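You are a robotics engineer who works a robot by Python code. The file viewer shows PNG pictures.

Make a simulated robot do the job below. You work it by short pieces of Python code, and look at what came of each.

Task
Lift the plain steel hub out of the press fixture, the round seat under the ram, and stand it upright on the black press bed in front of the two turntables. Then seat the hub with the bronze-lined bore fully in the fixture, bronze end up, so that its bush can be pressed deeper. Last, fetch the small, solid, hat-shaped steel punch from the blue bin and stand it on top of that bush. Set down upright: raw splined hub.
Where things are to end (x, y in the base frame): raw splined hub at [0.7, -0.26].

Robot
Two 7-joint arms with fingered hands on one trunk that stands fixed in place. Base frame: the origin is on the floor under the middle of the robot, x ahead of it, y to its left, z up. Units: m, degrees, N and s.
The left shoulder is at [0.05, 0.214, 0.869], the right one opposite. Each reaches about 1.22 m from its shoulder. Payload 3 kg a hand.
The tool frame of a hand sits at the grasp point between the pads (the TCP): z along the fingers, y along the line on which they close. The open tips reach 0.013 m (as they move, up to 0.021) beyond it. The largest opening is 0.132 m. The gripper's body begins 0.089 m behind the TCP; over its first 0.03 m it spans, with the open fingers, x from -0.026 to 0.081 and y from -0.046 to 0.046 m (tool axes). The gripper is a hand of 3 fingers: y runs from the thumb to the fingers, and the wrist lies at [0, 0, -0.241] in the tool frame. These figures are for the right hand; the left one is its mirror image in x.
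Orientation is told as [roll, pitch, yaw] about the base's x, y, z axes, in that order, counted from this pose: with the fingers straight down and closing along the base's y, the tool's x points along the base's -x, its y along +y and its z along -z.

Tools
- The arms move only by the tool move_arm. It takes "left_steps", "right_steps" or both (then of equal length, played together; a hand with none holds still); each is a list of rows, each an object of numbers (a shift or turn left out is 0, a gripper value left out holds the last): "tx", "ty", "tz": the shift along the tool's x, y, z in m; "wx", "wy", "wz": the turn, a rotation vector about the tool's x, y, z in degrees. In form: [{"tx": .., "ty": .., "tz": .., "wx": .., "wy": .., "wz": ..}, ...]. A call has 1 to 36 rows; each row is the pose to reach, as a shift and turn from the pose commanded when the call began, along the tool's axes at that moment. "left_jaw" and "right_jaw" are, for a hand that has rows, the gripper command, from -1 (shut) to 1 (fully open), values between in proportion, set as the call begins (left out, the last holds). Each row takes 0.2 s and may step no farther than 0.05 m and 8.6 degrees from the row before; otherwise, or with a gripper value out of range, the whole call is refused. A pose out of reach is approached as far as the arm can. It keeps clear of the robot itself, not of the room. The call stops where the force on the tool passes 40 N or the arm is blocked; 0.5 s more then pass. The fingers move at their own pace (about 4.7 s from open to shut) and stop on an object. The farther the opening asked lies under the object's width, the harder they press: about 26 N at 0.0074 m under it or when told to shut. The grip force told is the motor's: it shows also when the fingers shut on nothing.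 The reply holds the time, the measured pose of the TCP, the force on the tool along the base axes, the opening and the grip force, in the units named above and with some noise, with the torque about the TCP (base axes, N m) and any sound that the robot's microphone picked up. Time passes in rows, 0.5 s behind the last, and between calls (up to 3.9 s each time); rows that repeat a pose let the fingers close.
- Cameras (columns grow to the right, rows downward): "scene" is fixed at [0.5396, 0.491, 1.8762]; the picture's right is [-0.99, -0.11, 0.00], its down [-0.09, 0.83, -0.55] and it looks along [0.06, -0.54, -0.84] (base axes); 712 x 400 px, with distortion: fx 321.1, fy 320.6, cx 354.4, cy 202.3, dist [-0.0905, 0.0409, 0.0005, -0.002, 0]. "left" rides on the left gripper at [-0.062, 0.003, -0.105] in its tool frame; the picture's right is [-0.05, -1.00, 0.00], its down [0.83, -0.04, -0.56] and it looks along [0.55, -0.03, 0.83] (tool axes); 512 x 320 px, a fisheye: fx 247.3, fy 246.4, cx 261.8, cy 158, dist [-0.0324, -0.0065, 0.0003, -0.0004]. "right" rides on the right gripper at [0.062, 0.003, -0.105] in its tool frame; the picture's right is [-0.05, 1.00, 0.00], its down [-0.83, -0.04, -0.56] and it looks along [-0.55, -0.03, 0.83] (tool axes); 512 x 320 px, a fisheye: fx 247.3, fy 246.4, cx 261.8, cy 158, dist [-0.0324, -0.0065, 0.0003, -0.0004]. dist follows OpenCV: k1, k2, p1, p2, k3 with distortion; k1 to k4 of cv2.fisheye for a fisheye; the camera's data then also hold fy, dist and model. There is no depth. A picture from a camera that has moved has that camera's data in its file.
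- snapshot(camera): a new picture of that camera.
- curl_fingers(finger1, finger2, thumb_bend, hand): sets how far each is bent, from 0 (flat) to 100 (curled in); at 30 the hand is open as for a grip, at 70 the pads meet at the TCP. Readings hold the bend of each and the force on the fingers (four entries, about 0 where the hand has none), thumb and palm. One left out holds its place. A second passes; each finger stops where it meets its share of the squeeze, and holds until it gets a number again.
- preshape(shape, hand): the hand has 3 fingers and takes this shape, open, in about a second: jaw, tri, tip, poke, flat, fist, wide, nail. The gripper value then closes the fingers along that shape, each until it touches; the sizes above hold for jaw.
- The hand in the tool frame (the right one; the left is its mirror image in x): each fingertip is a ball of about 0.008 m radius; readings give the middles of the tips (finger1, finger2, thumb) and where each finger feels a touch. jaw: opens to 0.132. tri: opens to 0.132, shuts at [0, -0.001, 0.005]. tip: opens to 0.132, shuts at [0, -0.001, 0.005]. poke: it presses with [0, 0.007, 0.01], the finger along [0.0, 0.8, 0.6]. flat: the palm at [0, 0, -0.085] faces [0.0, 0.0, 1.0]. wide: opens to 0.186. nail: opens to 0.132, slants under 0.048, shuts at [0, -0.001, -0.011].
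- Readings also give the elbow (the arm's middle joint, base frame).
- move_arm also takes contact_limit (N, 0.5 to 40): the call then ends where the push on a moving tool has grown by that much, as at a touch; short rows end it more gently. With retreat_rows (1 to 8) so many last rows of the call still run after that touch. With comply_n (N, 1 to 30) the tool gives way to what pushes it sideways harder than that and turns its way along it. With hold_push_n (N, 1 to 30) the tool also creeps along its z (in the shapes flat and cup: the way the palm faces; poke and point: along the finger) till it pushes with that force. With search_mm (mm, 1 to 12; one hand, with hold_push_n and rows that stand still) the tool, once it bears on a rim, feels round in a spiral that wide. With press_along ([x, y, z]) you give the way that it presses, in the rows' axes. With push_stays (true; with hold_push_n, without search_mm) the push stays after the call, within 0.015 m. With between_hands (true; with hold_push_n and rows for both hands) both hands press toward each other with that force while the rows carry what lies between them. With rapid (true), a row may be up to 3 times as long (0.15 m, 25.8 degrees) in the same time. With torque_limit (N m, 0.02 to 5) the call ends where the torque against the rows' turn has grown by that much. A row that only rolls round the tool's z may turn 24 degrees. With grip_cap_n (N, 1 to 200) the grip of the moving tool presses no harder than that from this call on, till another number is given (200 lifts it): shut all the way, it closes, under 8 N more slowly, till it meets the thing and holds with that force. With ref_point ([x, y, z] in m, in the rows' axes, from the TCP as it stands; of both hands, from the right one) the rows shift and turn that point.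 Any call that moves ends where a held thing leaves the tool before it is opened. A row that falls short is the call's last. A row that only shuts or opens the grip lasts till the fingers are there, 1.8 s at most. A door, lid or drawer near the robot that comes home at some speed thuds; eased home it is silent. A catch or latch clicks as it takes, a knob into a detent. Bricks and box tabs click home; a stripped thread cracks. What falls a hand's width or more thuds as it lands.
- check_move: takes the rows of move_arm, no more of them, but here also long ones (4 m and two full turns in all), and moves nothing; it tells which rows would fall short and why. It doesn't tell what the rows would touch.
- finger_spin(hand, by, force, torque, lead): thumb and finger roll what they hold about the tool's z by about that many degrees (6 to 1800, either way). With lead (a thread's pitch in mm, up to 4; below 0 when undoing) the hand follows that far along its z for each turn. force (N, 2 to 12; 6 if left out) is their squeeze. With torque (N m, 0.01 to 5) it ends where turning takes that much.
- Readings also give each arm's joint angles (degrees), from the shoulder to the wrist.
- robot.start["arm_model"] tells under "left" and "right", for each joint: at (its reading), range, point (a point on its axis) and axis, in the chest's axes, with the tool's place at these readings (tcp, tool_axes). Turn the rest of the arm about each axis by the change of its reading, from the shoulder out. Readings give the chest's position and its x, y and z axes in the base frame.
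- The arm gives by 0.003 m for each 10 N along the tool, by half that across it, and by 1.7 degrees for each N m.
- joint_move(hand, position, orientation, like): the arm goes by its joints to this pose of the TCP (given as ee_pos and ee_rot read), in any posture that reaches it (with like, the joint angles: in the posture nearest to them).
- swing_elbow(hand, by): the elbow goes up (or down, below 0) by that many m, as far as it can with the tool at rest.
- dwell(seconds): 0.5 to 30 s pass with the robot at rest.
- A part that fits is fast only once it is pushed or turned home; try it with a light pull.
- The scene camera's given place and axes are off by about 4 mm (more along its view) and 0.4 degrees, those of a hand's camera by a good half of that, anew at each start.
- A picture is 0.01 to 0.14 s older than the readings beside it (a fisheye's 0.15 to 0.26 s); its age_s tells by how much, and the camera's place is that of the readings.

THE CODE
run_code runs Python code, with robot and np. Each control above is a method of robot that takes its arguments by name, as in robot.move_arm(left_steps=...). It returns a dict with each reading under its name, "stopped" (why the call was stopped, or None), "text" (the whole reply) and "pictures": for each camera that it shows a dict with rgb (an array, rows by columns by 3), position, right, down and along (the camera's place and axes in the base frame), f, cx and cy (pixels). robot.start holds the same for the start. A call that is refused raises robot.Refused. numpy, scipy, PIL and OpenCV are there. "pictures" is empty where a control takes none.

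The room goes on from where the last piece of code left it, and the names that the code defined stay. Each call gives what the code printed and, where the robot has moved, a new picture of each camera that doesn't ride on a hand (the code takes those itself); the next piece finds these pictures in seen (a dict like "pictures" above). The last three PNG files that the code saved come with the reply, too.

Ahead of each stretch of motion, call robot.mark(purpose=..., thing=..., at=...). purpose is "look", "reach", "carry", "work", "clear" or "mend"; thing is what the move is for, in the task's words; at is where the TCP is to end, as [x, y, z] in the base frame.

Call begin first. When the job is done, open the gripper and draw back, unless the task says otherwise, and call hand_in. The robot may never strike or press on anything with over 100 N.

Request:
begin()

```text
The code runs in /workdir/runs/start0.
t: 0.0
left_ee_pos: [0.4361, -0.0209, 1.2154]
left_ee_rot: [0.0, 0.0, -22.2]
left_force: [0.2, 0.1, -0.7]
left_wrist_torque: [-0.01, 0.01, 0.01]
left_opening: 0.132
left_grasp_force: 0.1
left_shape: jaw
left_bend: [30.0, 30.0, 30.0]
left_finger forces: [0.0, 0.1, 0.0, 0.0, 0.1, 0.0]
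left_fingertips: [[-0.0125, 0.0746, 0.005], [0.0118, 0.0736, 0.0051], [-0.0002, -0.0745, 0.0045]]
left_joint angles: [-30.0, 3.5, -0.7, 15.3, 1.5, 36.2, 98.4]
left_elbow: [0.221, 0.1061, 1.4965]
right_ee_pos: [0.3519, -0.4005, 1.2573]
right_ee_rot: [0.1, 0.0, -22.3]
right_force: [-0.1, -0.2, 0.7]
right_wrist_torque: [-0.01, -0.02, 0.0]
right_opening: 0.132
right_grasp_force: 0.1
right_shape: jaw
right_bend: [30.0, 30.0, 30.0]
right_finger forces: [0.0, 0.0, 0.1, 0.1, 0.0, 0.0]
right_fingertips: [[0.0118, 0.0743, 0.0044], [-0.012, 0.0749, 0.0049], [-0.0003, -0.0754, 0.0045]]
right_joint angles: [20.6, -0.9, 4.9, 16.9, -10.8, 38.2, -92.4]
right_elbow: [0.1268, -0.2988, 1.5159]
chest position: [-0.0002, 0.0004, 0.9532]
chest axes: [[1.0, 0.0, 0.0], [0.0, 1.0, 0.0], [0.0, 0.0, 1.0]]
at 0 s; pictures: scene
```

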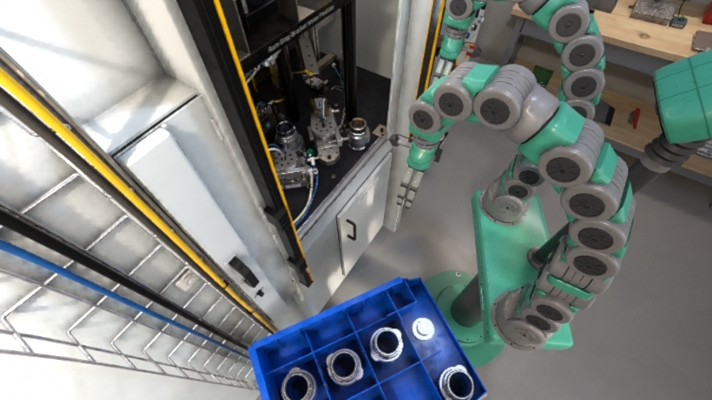

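```python
from PIL import Image
import cv2
print(robot.start.keys())
print(robot.start["arm_model"])
def save(p,name,scale=2,crop=None):
    im=Image.fromarray(p['rgb'])
    if crop: im=im.crop(crop)
    im=im.resize((int(im.width*scale),int(im.height*scale)),Image.LANCZOS); im.save(name)
S={}
for c in ['scene','left','right']:
    r=robot.snapshot(camera=c)
    p=r['pictures'][c]; S[c]=p
    print({k:v for k,v in p.items() if k!='rgb'})
    save(p,c+'.png',2.5)
```

```text
dict_keys(['stopped', 'text', 't', 'left_ee_pos', 'left_ee_rot', 'left_force', 'left_wrist_torque', 'left_opening', 'left_grasp_force', 'left_shape', 'left_bend', 'left_finger forces', 'left_fingertips', 'left_joint angles', 'left_elbow', 'right_ee_pos', 'right_ee_rot', 'right_force', 'right_wrist_torque', 'right_opening', 'right_grasp_force', 'right_shape', 'right_bend', 'right_finger forces', 'right_fingertips', 'right_joint angles', 'right_elbow', 'chest position', 'chest axes', 'pictures', 'arm_model'])
{'left': {'at': [-29.95, 3.49, -0.71, 15.26, 1.47, 36.16, 98.4], 'range': [[-141.0, 141.0], [-24.0, 37.0], [-36.0, 36.0], [-17.0, 37.0], [-164.0, 164.0], [-39.0, 39.0], [-172.0, 172.0]], 'point': [[0.05, 0.2137, -0.085], [0.062, 0.2068, 0.1508], [0.0854, 0.1923, 0.2998], [0.2202, 0.1069, 0.5417], [0.282, 0.0703, 0.5657], [0.4359, -0.021, 0.5023], [0.4359, -0.021, 0.4423]], 'axis': [[0.0, 0.0, 1.0], [1.4978, 2.5994, 0.0], [-1.704, 0.9819, 0.3639], [2.0121, 3.4557, 0.0978], [-0.8157, 0.4839, -0.3168], [1.5306, 2.5802, 0.0003], [0.0, -0.0001, 1.0]], 'slides': [False, False, False, False, False, False, False], 'tcp': [0.4359, -0.021, 0.2609], 'tool_axes': [[-0.9254, 0.379, 0.0], [0.379, 0.9254, 0.0001], [0.0, 0.0001, -1.0]]}, 'right': {'at': [20.58, -0.89, 4.93, 16.91, -10.85, 38.23, -92.42], 'range':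 [[-141.0, 141.0], [-24.0, 37.0], [-36.0, 36.0], [-17.0, 37.0], [-164.0, 164.0], [-39.0, 39.0], [-172.0, 172.0]], 'point': [[0.05, -0.2138, -0.085], [0.0467, -0.2125, 0.1515], [0.0378, -0.2161, 0.3025], [0.1259, -0.2966, 0.5633], [0.1884, -0.3254, 0.595], [0.352, -0.4005, 0.545], [0.352, -0.4005, 0.485]], 'axis': [[0.0, 0.0, -1.0], [1.0546, 2.8085, 0.0], [1.8703, -0.7023, 0.0936], [1.3554, 3.7007, 0.6841], [0.8256, -0.3796, 0.4176], [1.2531, 2.7257, 0.0002], [-0.0001, 0.0001, -1.0]], 'slides': [False, False, False, False, False, False, False], 'tcp': [0.3519, -0.4005, 0.3037], 'tool_axes': [[-0.9254, 0.3789, 0.0001], [0.3789, 0.9254, 0.0001], [-0.0001, 0.0001, -1.0]]}}
{'position': array([0.5396, 0.491 , 1.8762]), 'right': array([-0.9938, -0.1114,  0.    ]), 'down': array([-0.0934,  0.8329, -0.5454]), 'along': array([ 0.0608, -0.5421, -0.8381]), 'f': 321.1, 'cx': 354.4, 'cy': 202.3, 'fy': 320.6, 'dist': array([-0.0905,  0.0409,  0.0005, -0.002 ,  0.    ]), 'model': 'radial', 'age_s': 0.038}
{'position': array([ 0.4966, -0.0399,  1.3208]), 'right': array([-0.33  , -0.9439,  0.0016]), 'down': array([-0.7847,  0.2754,  0.5553]), 'along': array([-0.5246,  0.182 , -0.8317]), 'f': 247.3, 'cx': 261.8, 'cy': 158.0, 'fy': 246.4, 'dist': array([-0.0324, -0.0065,  0.0003, -0.0004]), 'model': 'fisheye', 'age_s': 0.191}
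{'position': array([ 0.2963, -0.375 ,  1.3623]), 'right': array([4.271e-01, 9.042e-01, 5.000e-04]), 'down': array([ 0.7523, -0.3556,  0.5548]), 'along': array([ 0.5018, -0.2366, -0.832 ]), 'f': 247.3, 'cx': 261.8, 'cy': 158.0, 'fy': 246.4, 'dist': array([-0.0324, -0.0065,  0.0003, -0.0004]), 'model': 'fisheye', 'age_s': 0.216}
at 0 s; pictures: scene.png, left.png, right.png
```

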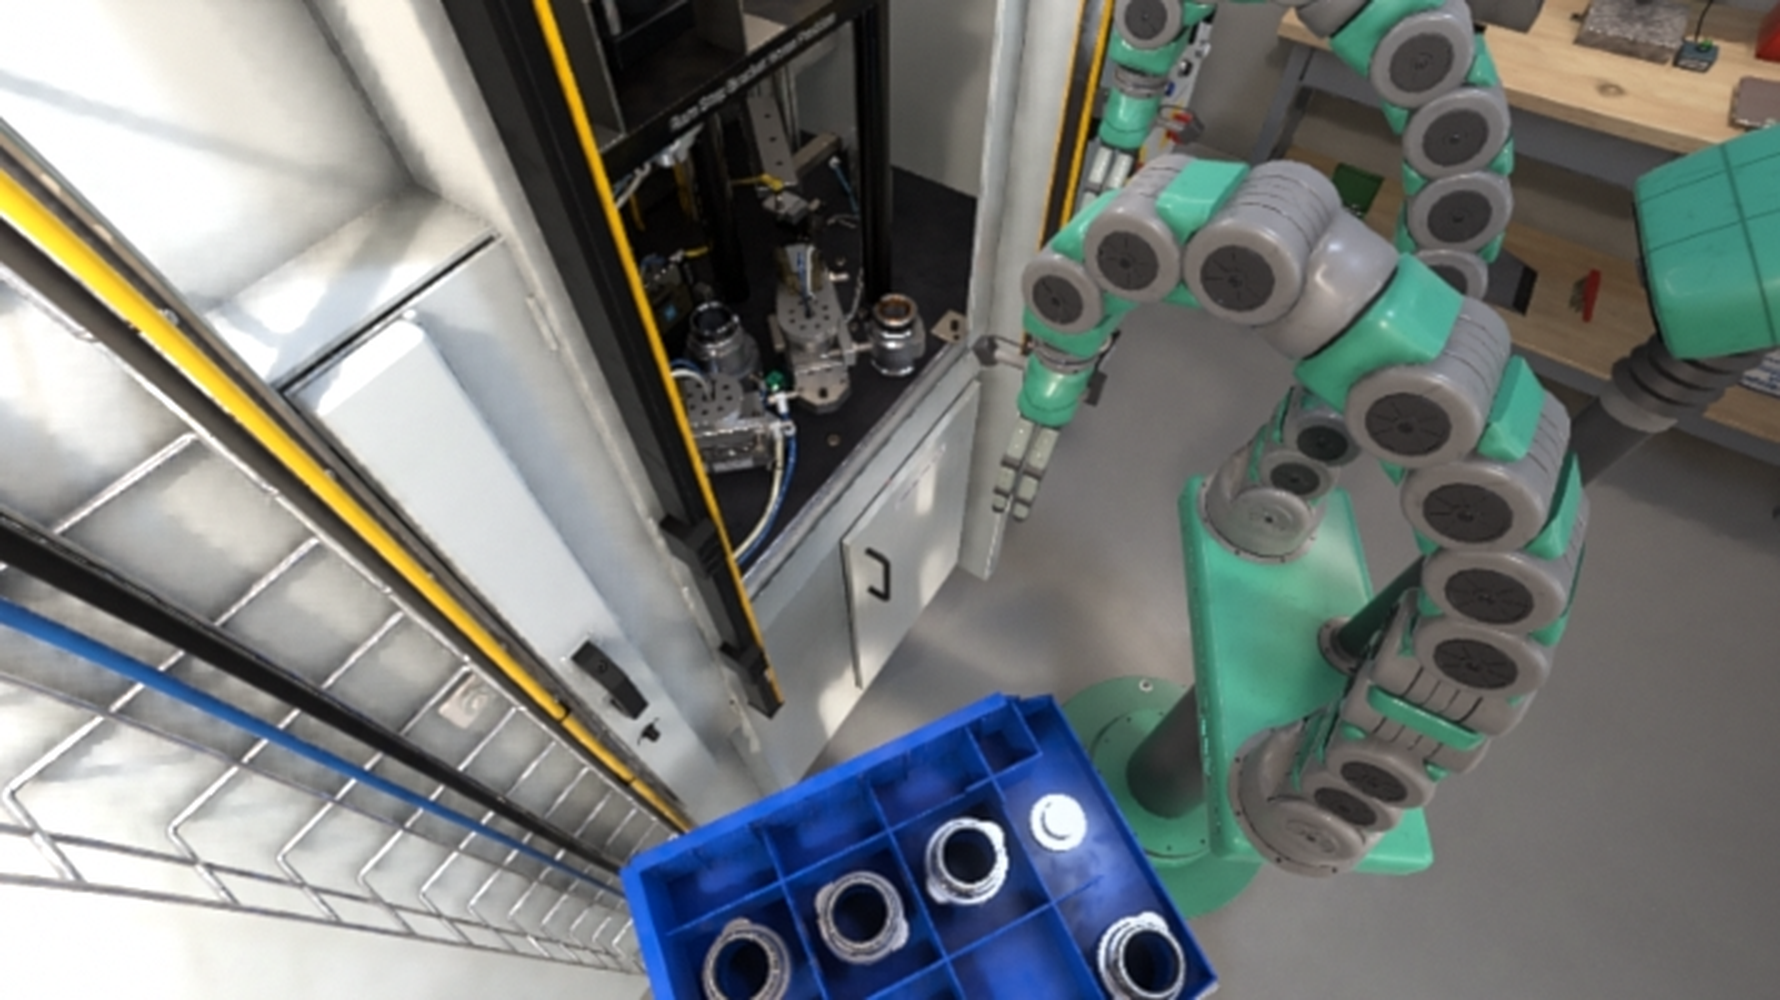

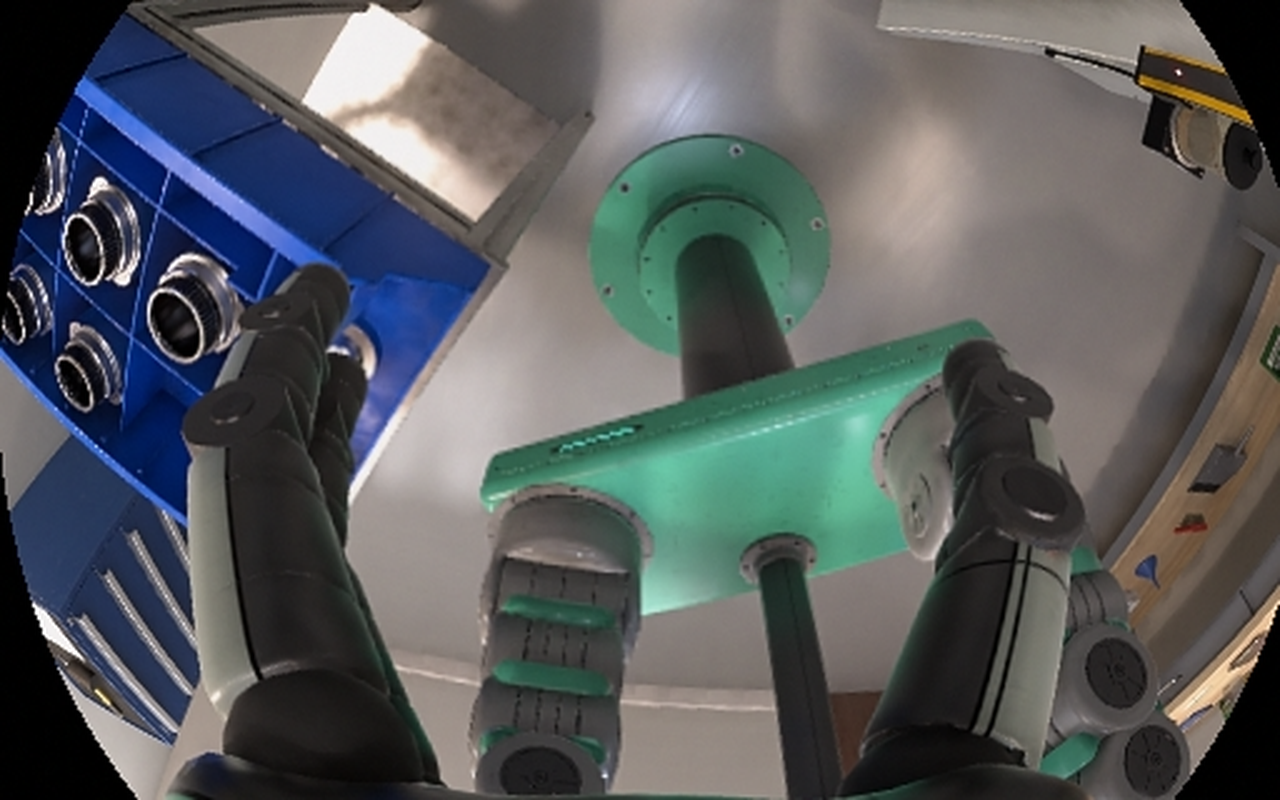

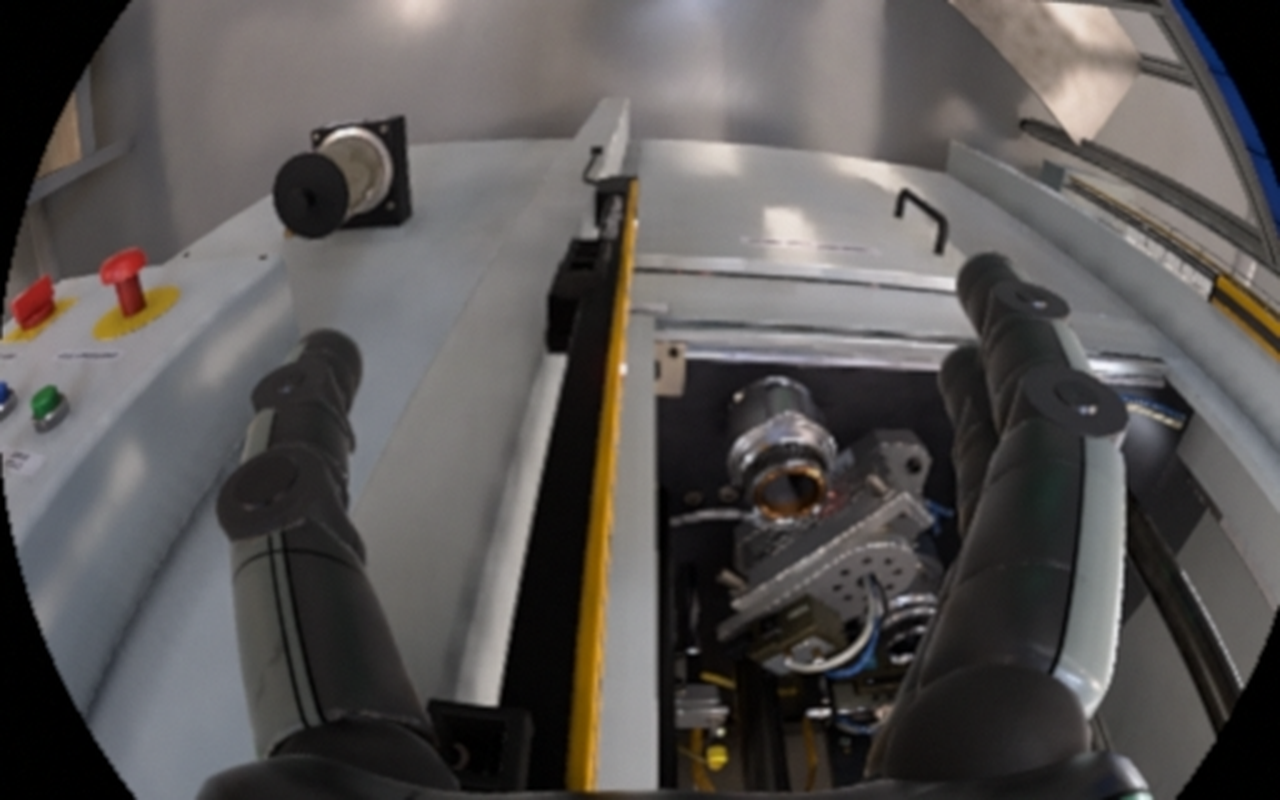

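```python
from scipy.spatial.transform import Rotation as Rot
def snap(c,n=6):
    ps=[robot.snapshot(camera=c)['pictures'][c] for _ in range(n)]
    p=dict(ps[-1]); p['rgb']=np.mean([q['rgb'].astype(float) for q in ps],0).round().astype(np.uint8)
    for k in ['position','right','down','along']:
        p[k]=np.mean([q[k] for q in ps],0)
    return p
def K(p): return np.array([[p['f'],0,p['cx']],[0,p['fy'],p['cy']],[0,0,1.]])
def Rc(p): return np.array([p['right'],p['down'],p['along']]).T
def ray(p,u,v):
    pt=np.array([[[u,v]]],float)
    if p['model']=='fisheye': n=cv2.fisheye.undistortPoints(pt,K(p),np.array(p['dist'],float))
    else: n=cv2.undistortPoints(pt,K(p),np.array(p['dist'],float))
    d=Rc(p)@np.array([n[0,0,0],n[0,0,1],1]); return d/np.linalg.norm(d)
def proj(p,X):
    X=np.atleast_2d(np.array(X,float)); c=(X-p['position'])@Rc(p)
    if p['model']=='fisheye':
        r=np.hypot(c[:,0],c[:,1]); th=np.arctan2(r,c[:,2]); k=p['dist']
        td=th*(1+k[0]*th**2+k[1]*th**4+k[2]*th**6+k[3]*th**8)
        return np.c_[p['cx']+p['f']*td*c[:,0]/r,p['cy']+p['fy']*td*c[:,1]/r]
    o,_=cv2.projectPoints(c.reshape(-1,1,3),np.zeros(3),np.zeros(3),K(p),np.array(p['dist'],float)); return o.reshape(-1,2)
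def onz(p,u,v,z):
    d=ray(p,u,v); return p['position']+d*(z-p['position'][2])/d[2]
def tri(obs):
    A=np.zeros((3,3));b=np.zeros(3)
    for p,u,v in obs:
        d=ray(p,u,v);M=np.eye(3)-np.outer(d,d);A+=M;b+=M@p['position']
    X=np.linalg.solve(A,b)
    return X,[ (proj(p,X)[0]-[u,v]).round(1) for p,u,v in obs]
from PIL import ImageDraw
def zoom(p,name,crop,scale=8,gamma=0.7,grid=10,pts=None):
    a=(255*(p['rgb']/255.)**gamma).astype(np.uint8)
    im=Image.fromarray(a).crop(crop); im=im.resize((int(im.width*scale),int(im.height*scale)),Image.BICUBIC)
    d=ImageDraw.Draw(im)
    if grid:
        for u in range((crop[0]//grid+1)*grid,crop[2],grid):
            x=(u-crop[0]+.5)*scale; d.line([x,0,x,8],fill=(255,255,0)); d.text((x-8,10),str(u),fill=(255,255,0))
            for v in range((crop[1]//grid+1)*grid,crop[3],grid):
                y=(v-crop[1]+.5)*scale; d.ellipse([x-1,y-1,x+1,y+1],fill=(0,255,255))
        for v in range((crop[1]//grid+1)*grid,crop[3],grid):
            y=(v-crop[1]+.5)*scale; d.line([0,y,8,y],fill=(255,255,0)); d.text((10,y-5),str(v),fill=(255,255,0))
    if pts is not None:
        for u,v in pts:
            x=(u-crop[0]+.5)*scale;y=(v-crop[1]+.5)*scale; d.ellipse([x-1.5,y-1.5,x+1.5,y+1.5],fill=(255,0,0))
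    im.save(name)
np.set_printoptions(precision=4,suppress=True)
S0={c:snap(c,8) for c in ['scene','left','right']}
zoom(S0['scene'],'a.png',(255,80,395,200),9)
zoom(S0['right'],'b.png',(255,125,405,320),6)
zoom(S0['scene'],'c.png',(340,270,500,400),8)
```

```text
at 0 s; pictures: a.png, b.png, c.png
```

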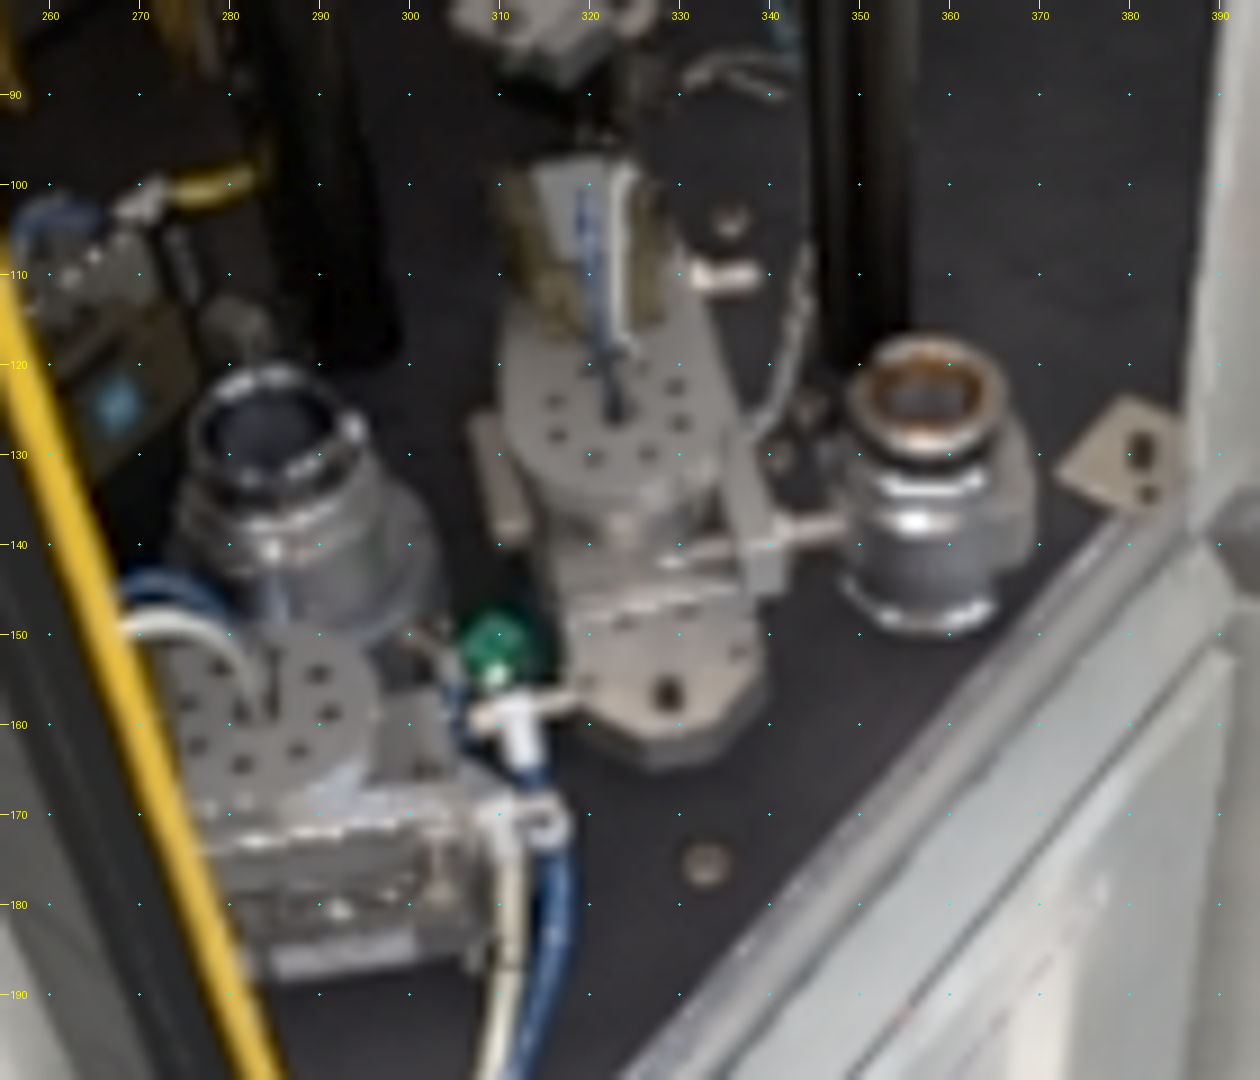

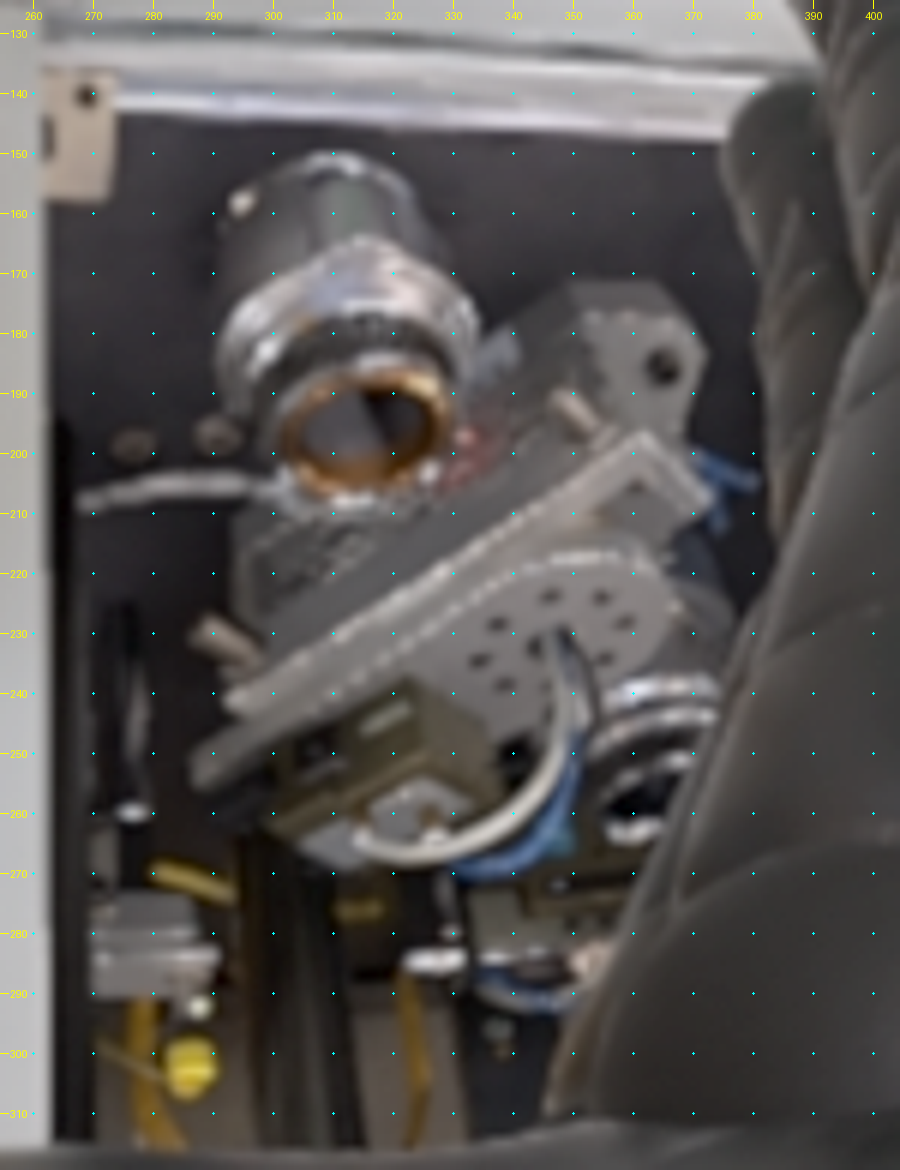

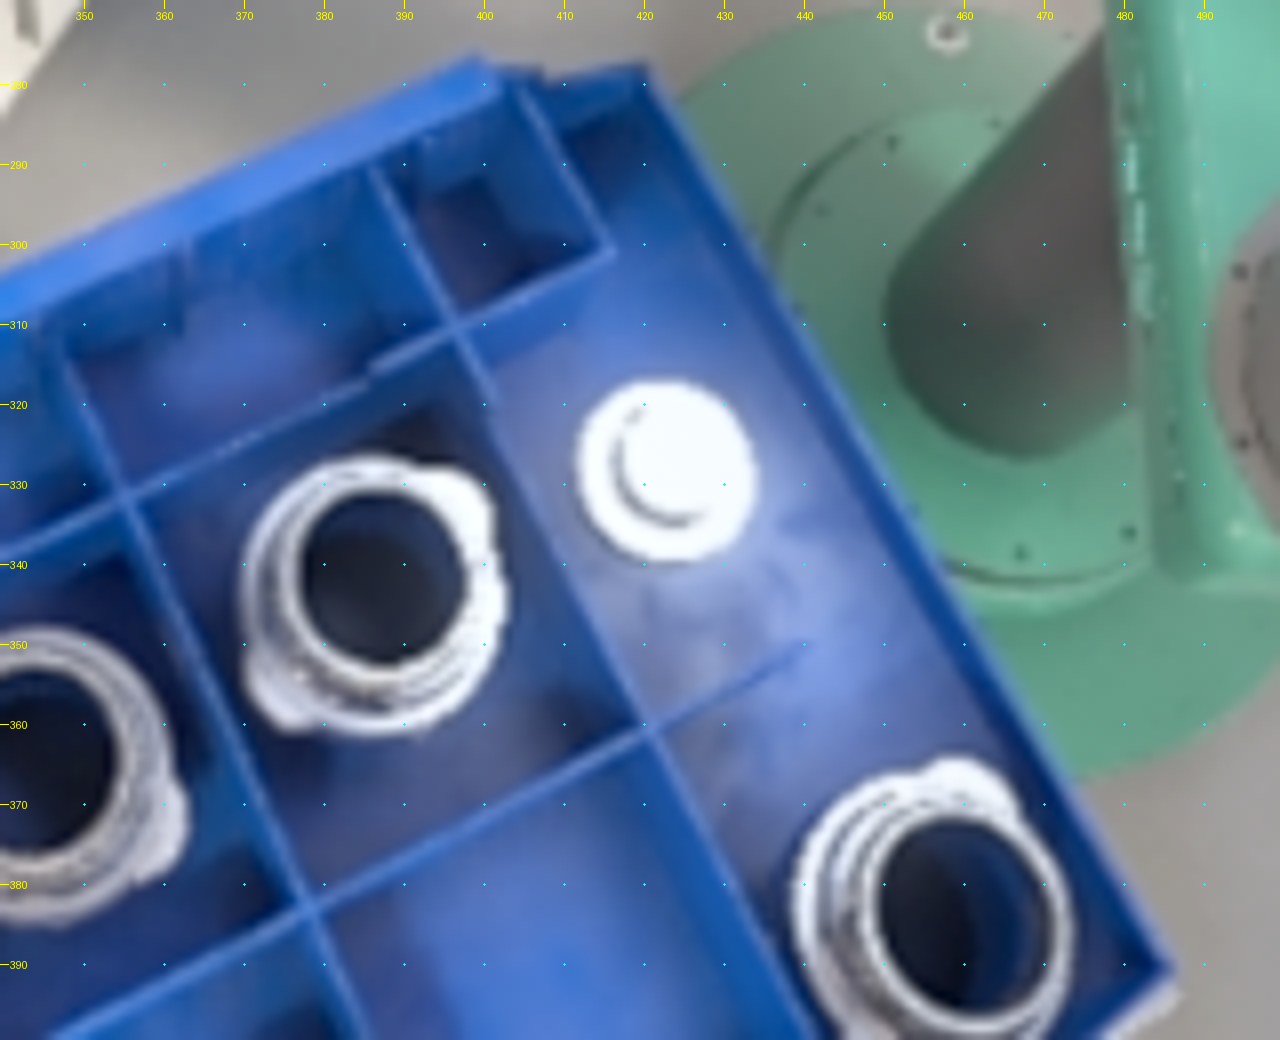

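```python
sc,L,R=S0['scene'],S0['left'],S0['right']
for n,a,b in [('bronze top',(357.5,123.3),(315.3,196.5)),('hole base',(328.8,156.7),(365,185.3)),('turntable ctr',(323,125),(347,231)),('bracket hole',(382.2,134.5),(269,140.3)),('bracket corner',(372,132),(272.5,158)),('raw top',(284.5,127.5),(365,257)),('screw1',(341.2,130.3),(290.5,197)),('screw2',(344.4,124.7),(276.7,198.5)),('pin',(338,110),(288,229))]:
    print(n,*tri([(sc,*a),(R,*b)]))
zoom(L,'a.png',(0,20,200,220),6)
zoom(sc,'b.png',(170,0,450,310),4,grid=20)
zoom(R,'c.png',(200,20,512,320),4,grid=20)
```

```text
bronze top [ 0.6286 -0.4189  1.0207] [array([0.3, 0.4]), array([-0.2,  1.1])]
hole base [ 0.7264 -0.3066  0.9439] [array([0.3, 0.4]), array([-0.2,  0.8])]
turntable ctr [ 0.7547 -0.3828  1.0326] [array([0.2, 0.5]), array([-0.2,  0.9])]
bracket hole [ 0.5303 -0.4693  0.9228] [array([0.3, 0.4]), array([-0.1,  1. ])]
bracket corner [ 0.5738 -0.4807  0.9213] [array([0.2, 0.3]), array([-0.1,  0.8])]
raw top [ 0.8968 -0.3565  1.0335] [array([-0. , -0.1]), array([ 0., -0.])]
screw1 [ 0.7055 -0.4889  0.9105] [array([-0., -0.]), array([-0.,  0.])]
screw2 [ 0.6958 -0.5225  0.9108] [array([0.1, 0.2]), array([-0.1,  0.4])]
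pin [ 0.7174 -0.5083  1.0012] [array([0.1, 0.4]), array([-0.2,  0.7])]
at 0 s; pictures: a.png, b.png, c.png
```

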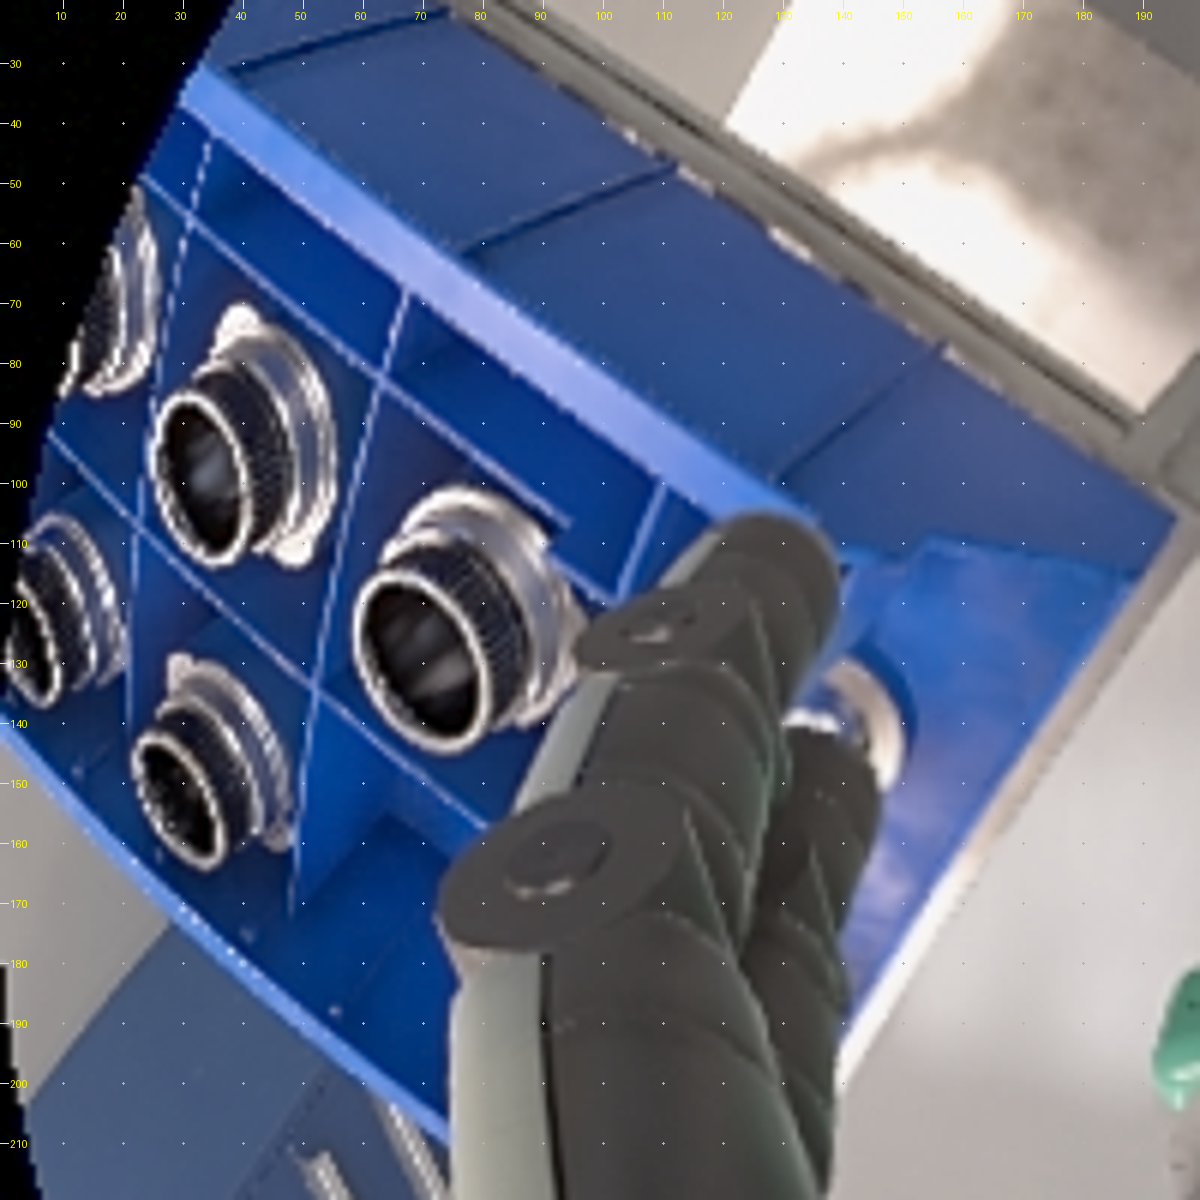

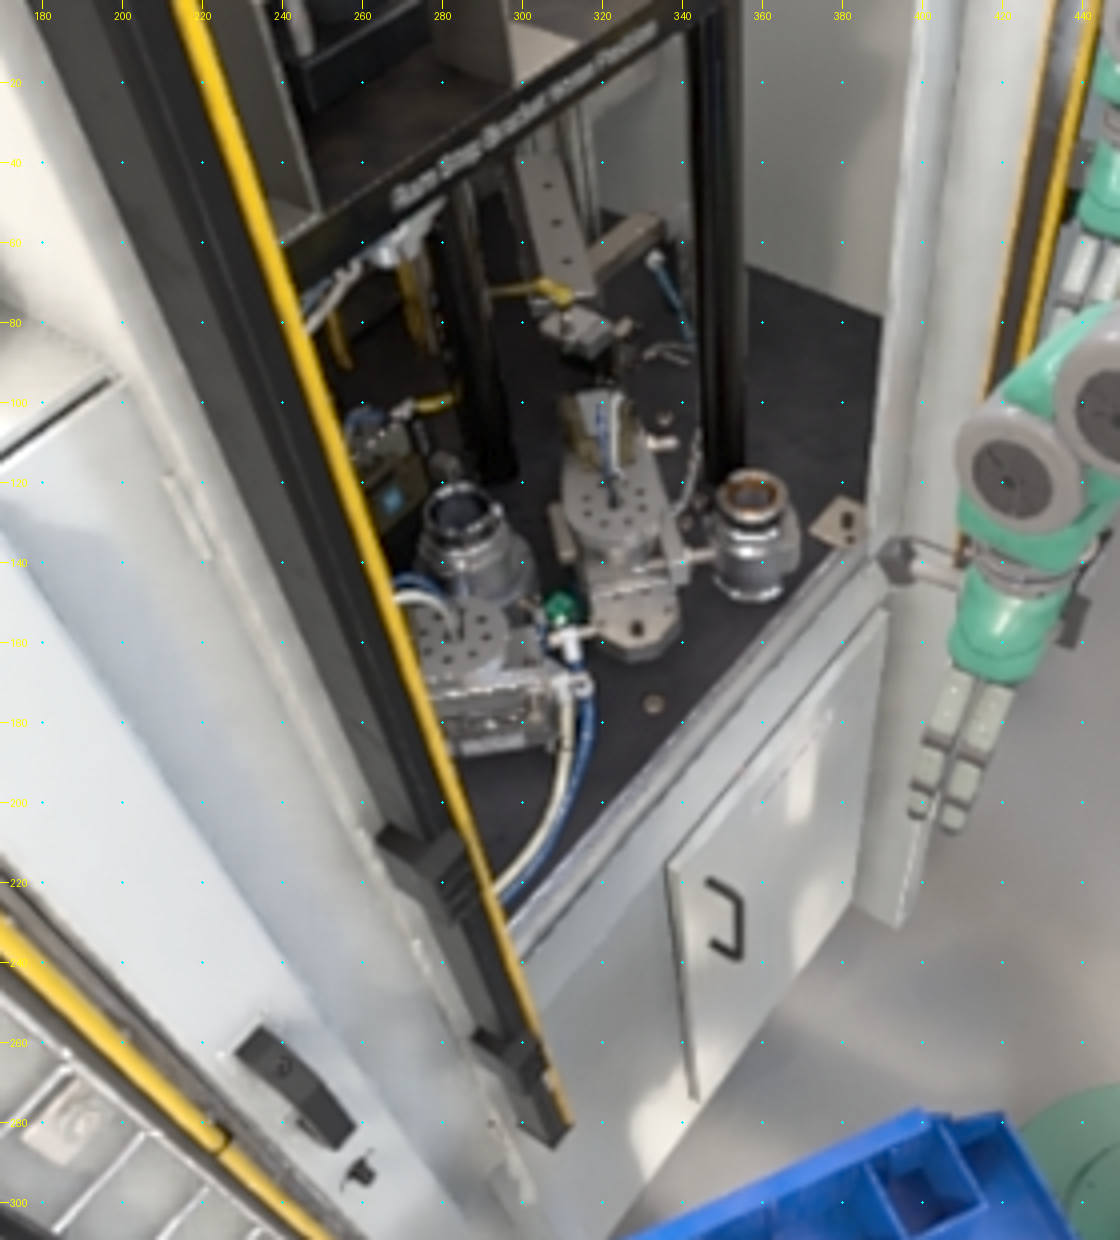

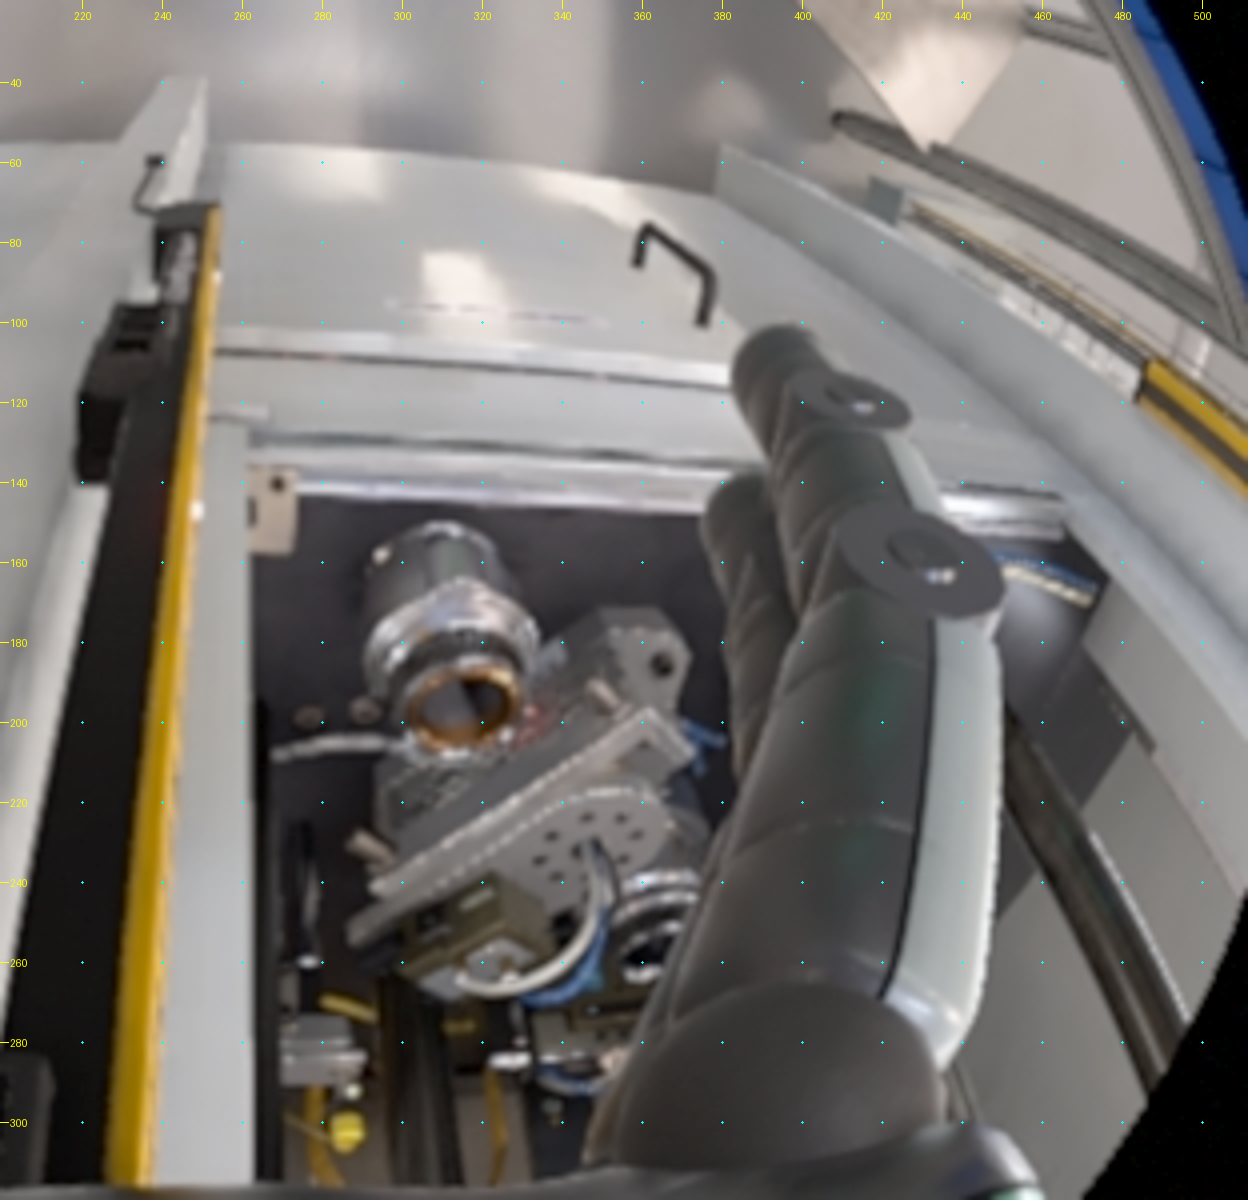

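```python
def ortho(p,z,name,xr,yr,res=0.0006,gamma=0.6,marks=()):
    xs=np.arange(xr[1],xr[0],-res); ys=np.arange(yr[1],yr[0],-res)
    X,Y=np.meshgrid(xs,ys,indexing='ij')
    uv=proj(p,np.c_[X.ravel(),Y.ravel(),np.full(X.size,z)]).astype(np.float32)
    a=cv2.remap((255*(p['rgb']/255.)**gamma).astype(np.uint8),uv[:,0].reshape(X.shape),uv[:,1].reshape(X.shape),cv2.INTER_CUBIC)
    im=Image.fromarray(a);d=ImageDraw.Draw(im)
    for x in np.arange(np.ceil(xr[0]*20)/20,xr[1],.05):
        d.text((2,(xr[1]-x)/res-5),'%.2f'%x,fill=(255,255,0))
        for y in np.arange(np.ceil(yr[0]*20)/20,yr[1],.05):
            u,v=(yr[1]-y)/res,(xr[1]-x)/res; d.ellipse([u-1,v-1,u+1,v+1],fill=(0,255,255)); d.text((u-12,2),'%.2f'%y,fill=(255,255,0))
    for x,y,r in marks:
        u,v=(yr[1]-y)/res,(xr[1]-x)/res; d.ellipse([u-r/res,v-r/res,u+r/res,v+r/res],outline=(255,0,0))
    im.save(name)
ortho(sc,0.91,'a.png',(0.45,1.1),(-0.7,0.1),marks=[(0.7,-0.26,0.032),(0.6286,-0.4189,0.032),(0.8968,-0.3565,0.032)])
ortho(R,0.91,'b.png',(0.45,1.1),(-0.7,0.1),marks=[(0.7,-0.26,0.032),(0.6286,-0.4189,0.032)])
for n,a,b in [('hub1',(387.3,341.5),(70,128.5)),('hub2',(343.5,364.5),(33,99)),('div',(356,331.5),(63,82.5)),('div2',(377.5,383.5),(52,134)),('step',(385.7,316),(92.5,108.5)),('punch',(423,328),(139,143))]:
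    print(n,*tri([(sc,*a),(L,*b)]))
for n,a,b in [('handle top',(346,219.5),(374.5,101)),('handle bot',(347,235.3),(358.5,86))]:
    print(n,*tri([(sc,*a),(R,*b)]))
```

```text
hub1 [0.4733 0.3407 1.004 ] [array([-0.8, -0.1]), array([0.5, 0.9])]
hub2 [0.5767 0.4067 1.0047] [array([-0.4, -0.1]), array([0.2, 0.4])]
div [0.5562 0.32   0.9821] [array([-0.8, -0.2]), array([0.4, 1. ])]
div2 [0.4881 0.4387 0.9797] [array([-0.4, -0.1]), array([0.2, 0.4])]
step [0.4798 0.273  0.9899] [array([-0.4, -0.1]), array([0.3, 0.5])]
punch [0.3625 0.2776 0.9152] [array([ 0.5, -0.1]), array([-0.3, -0.6])]
handle top [ 0.6469 -0.1689  0.716 ] [array([0.5, 0.3]), array([-0. ,  0.8])]
handle bot [ 0.6452 -0.1683  0.5741] [array([0.4, 0.3]), array([-0. ,  0.7])]
at 0 s; pictures: a.png, b.png
```

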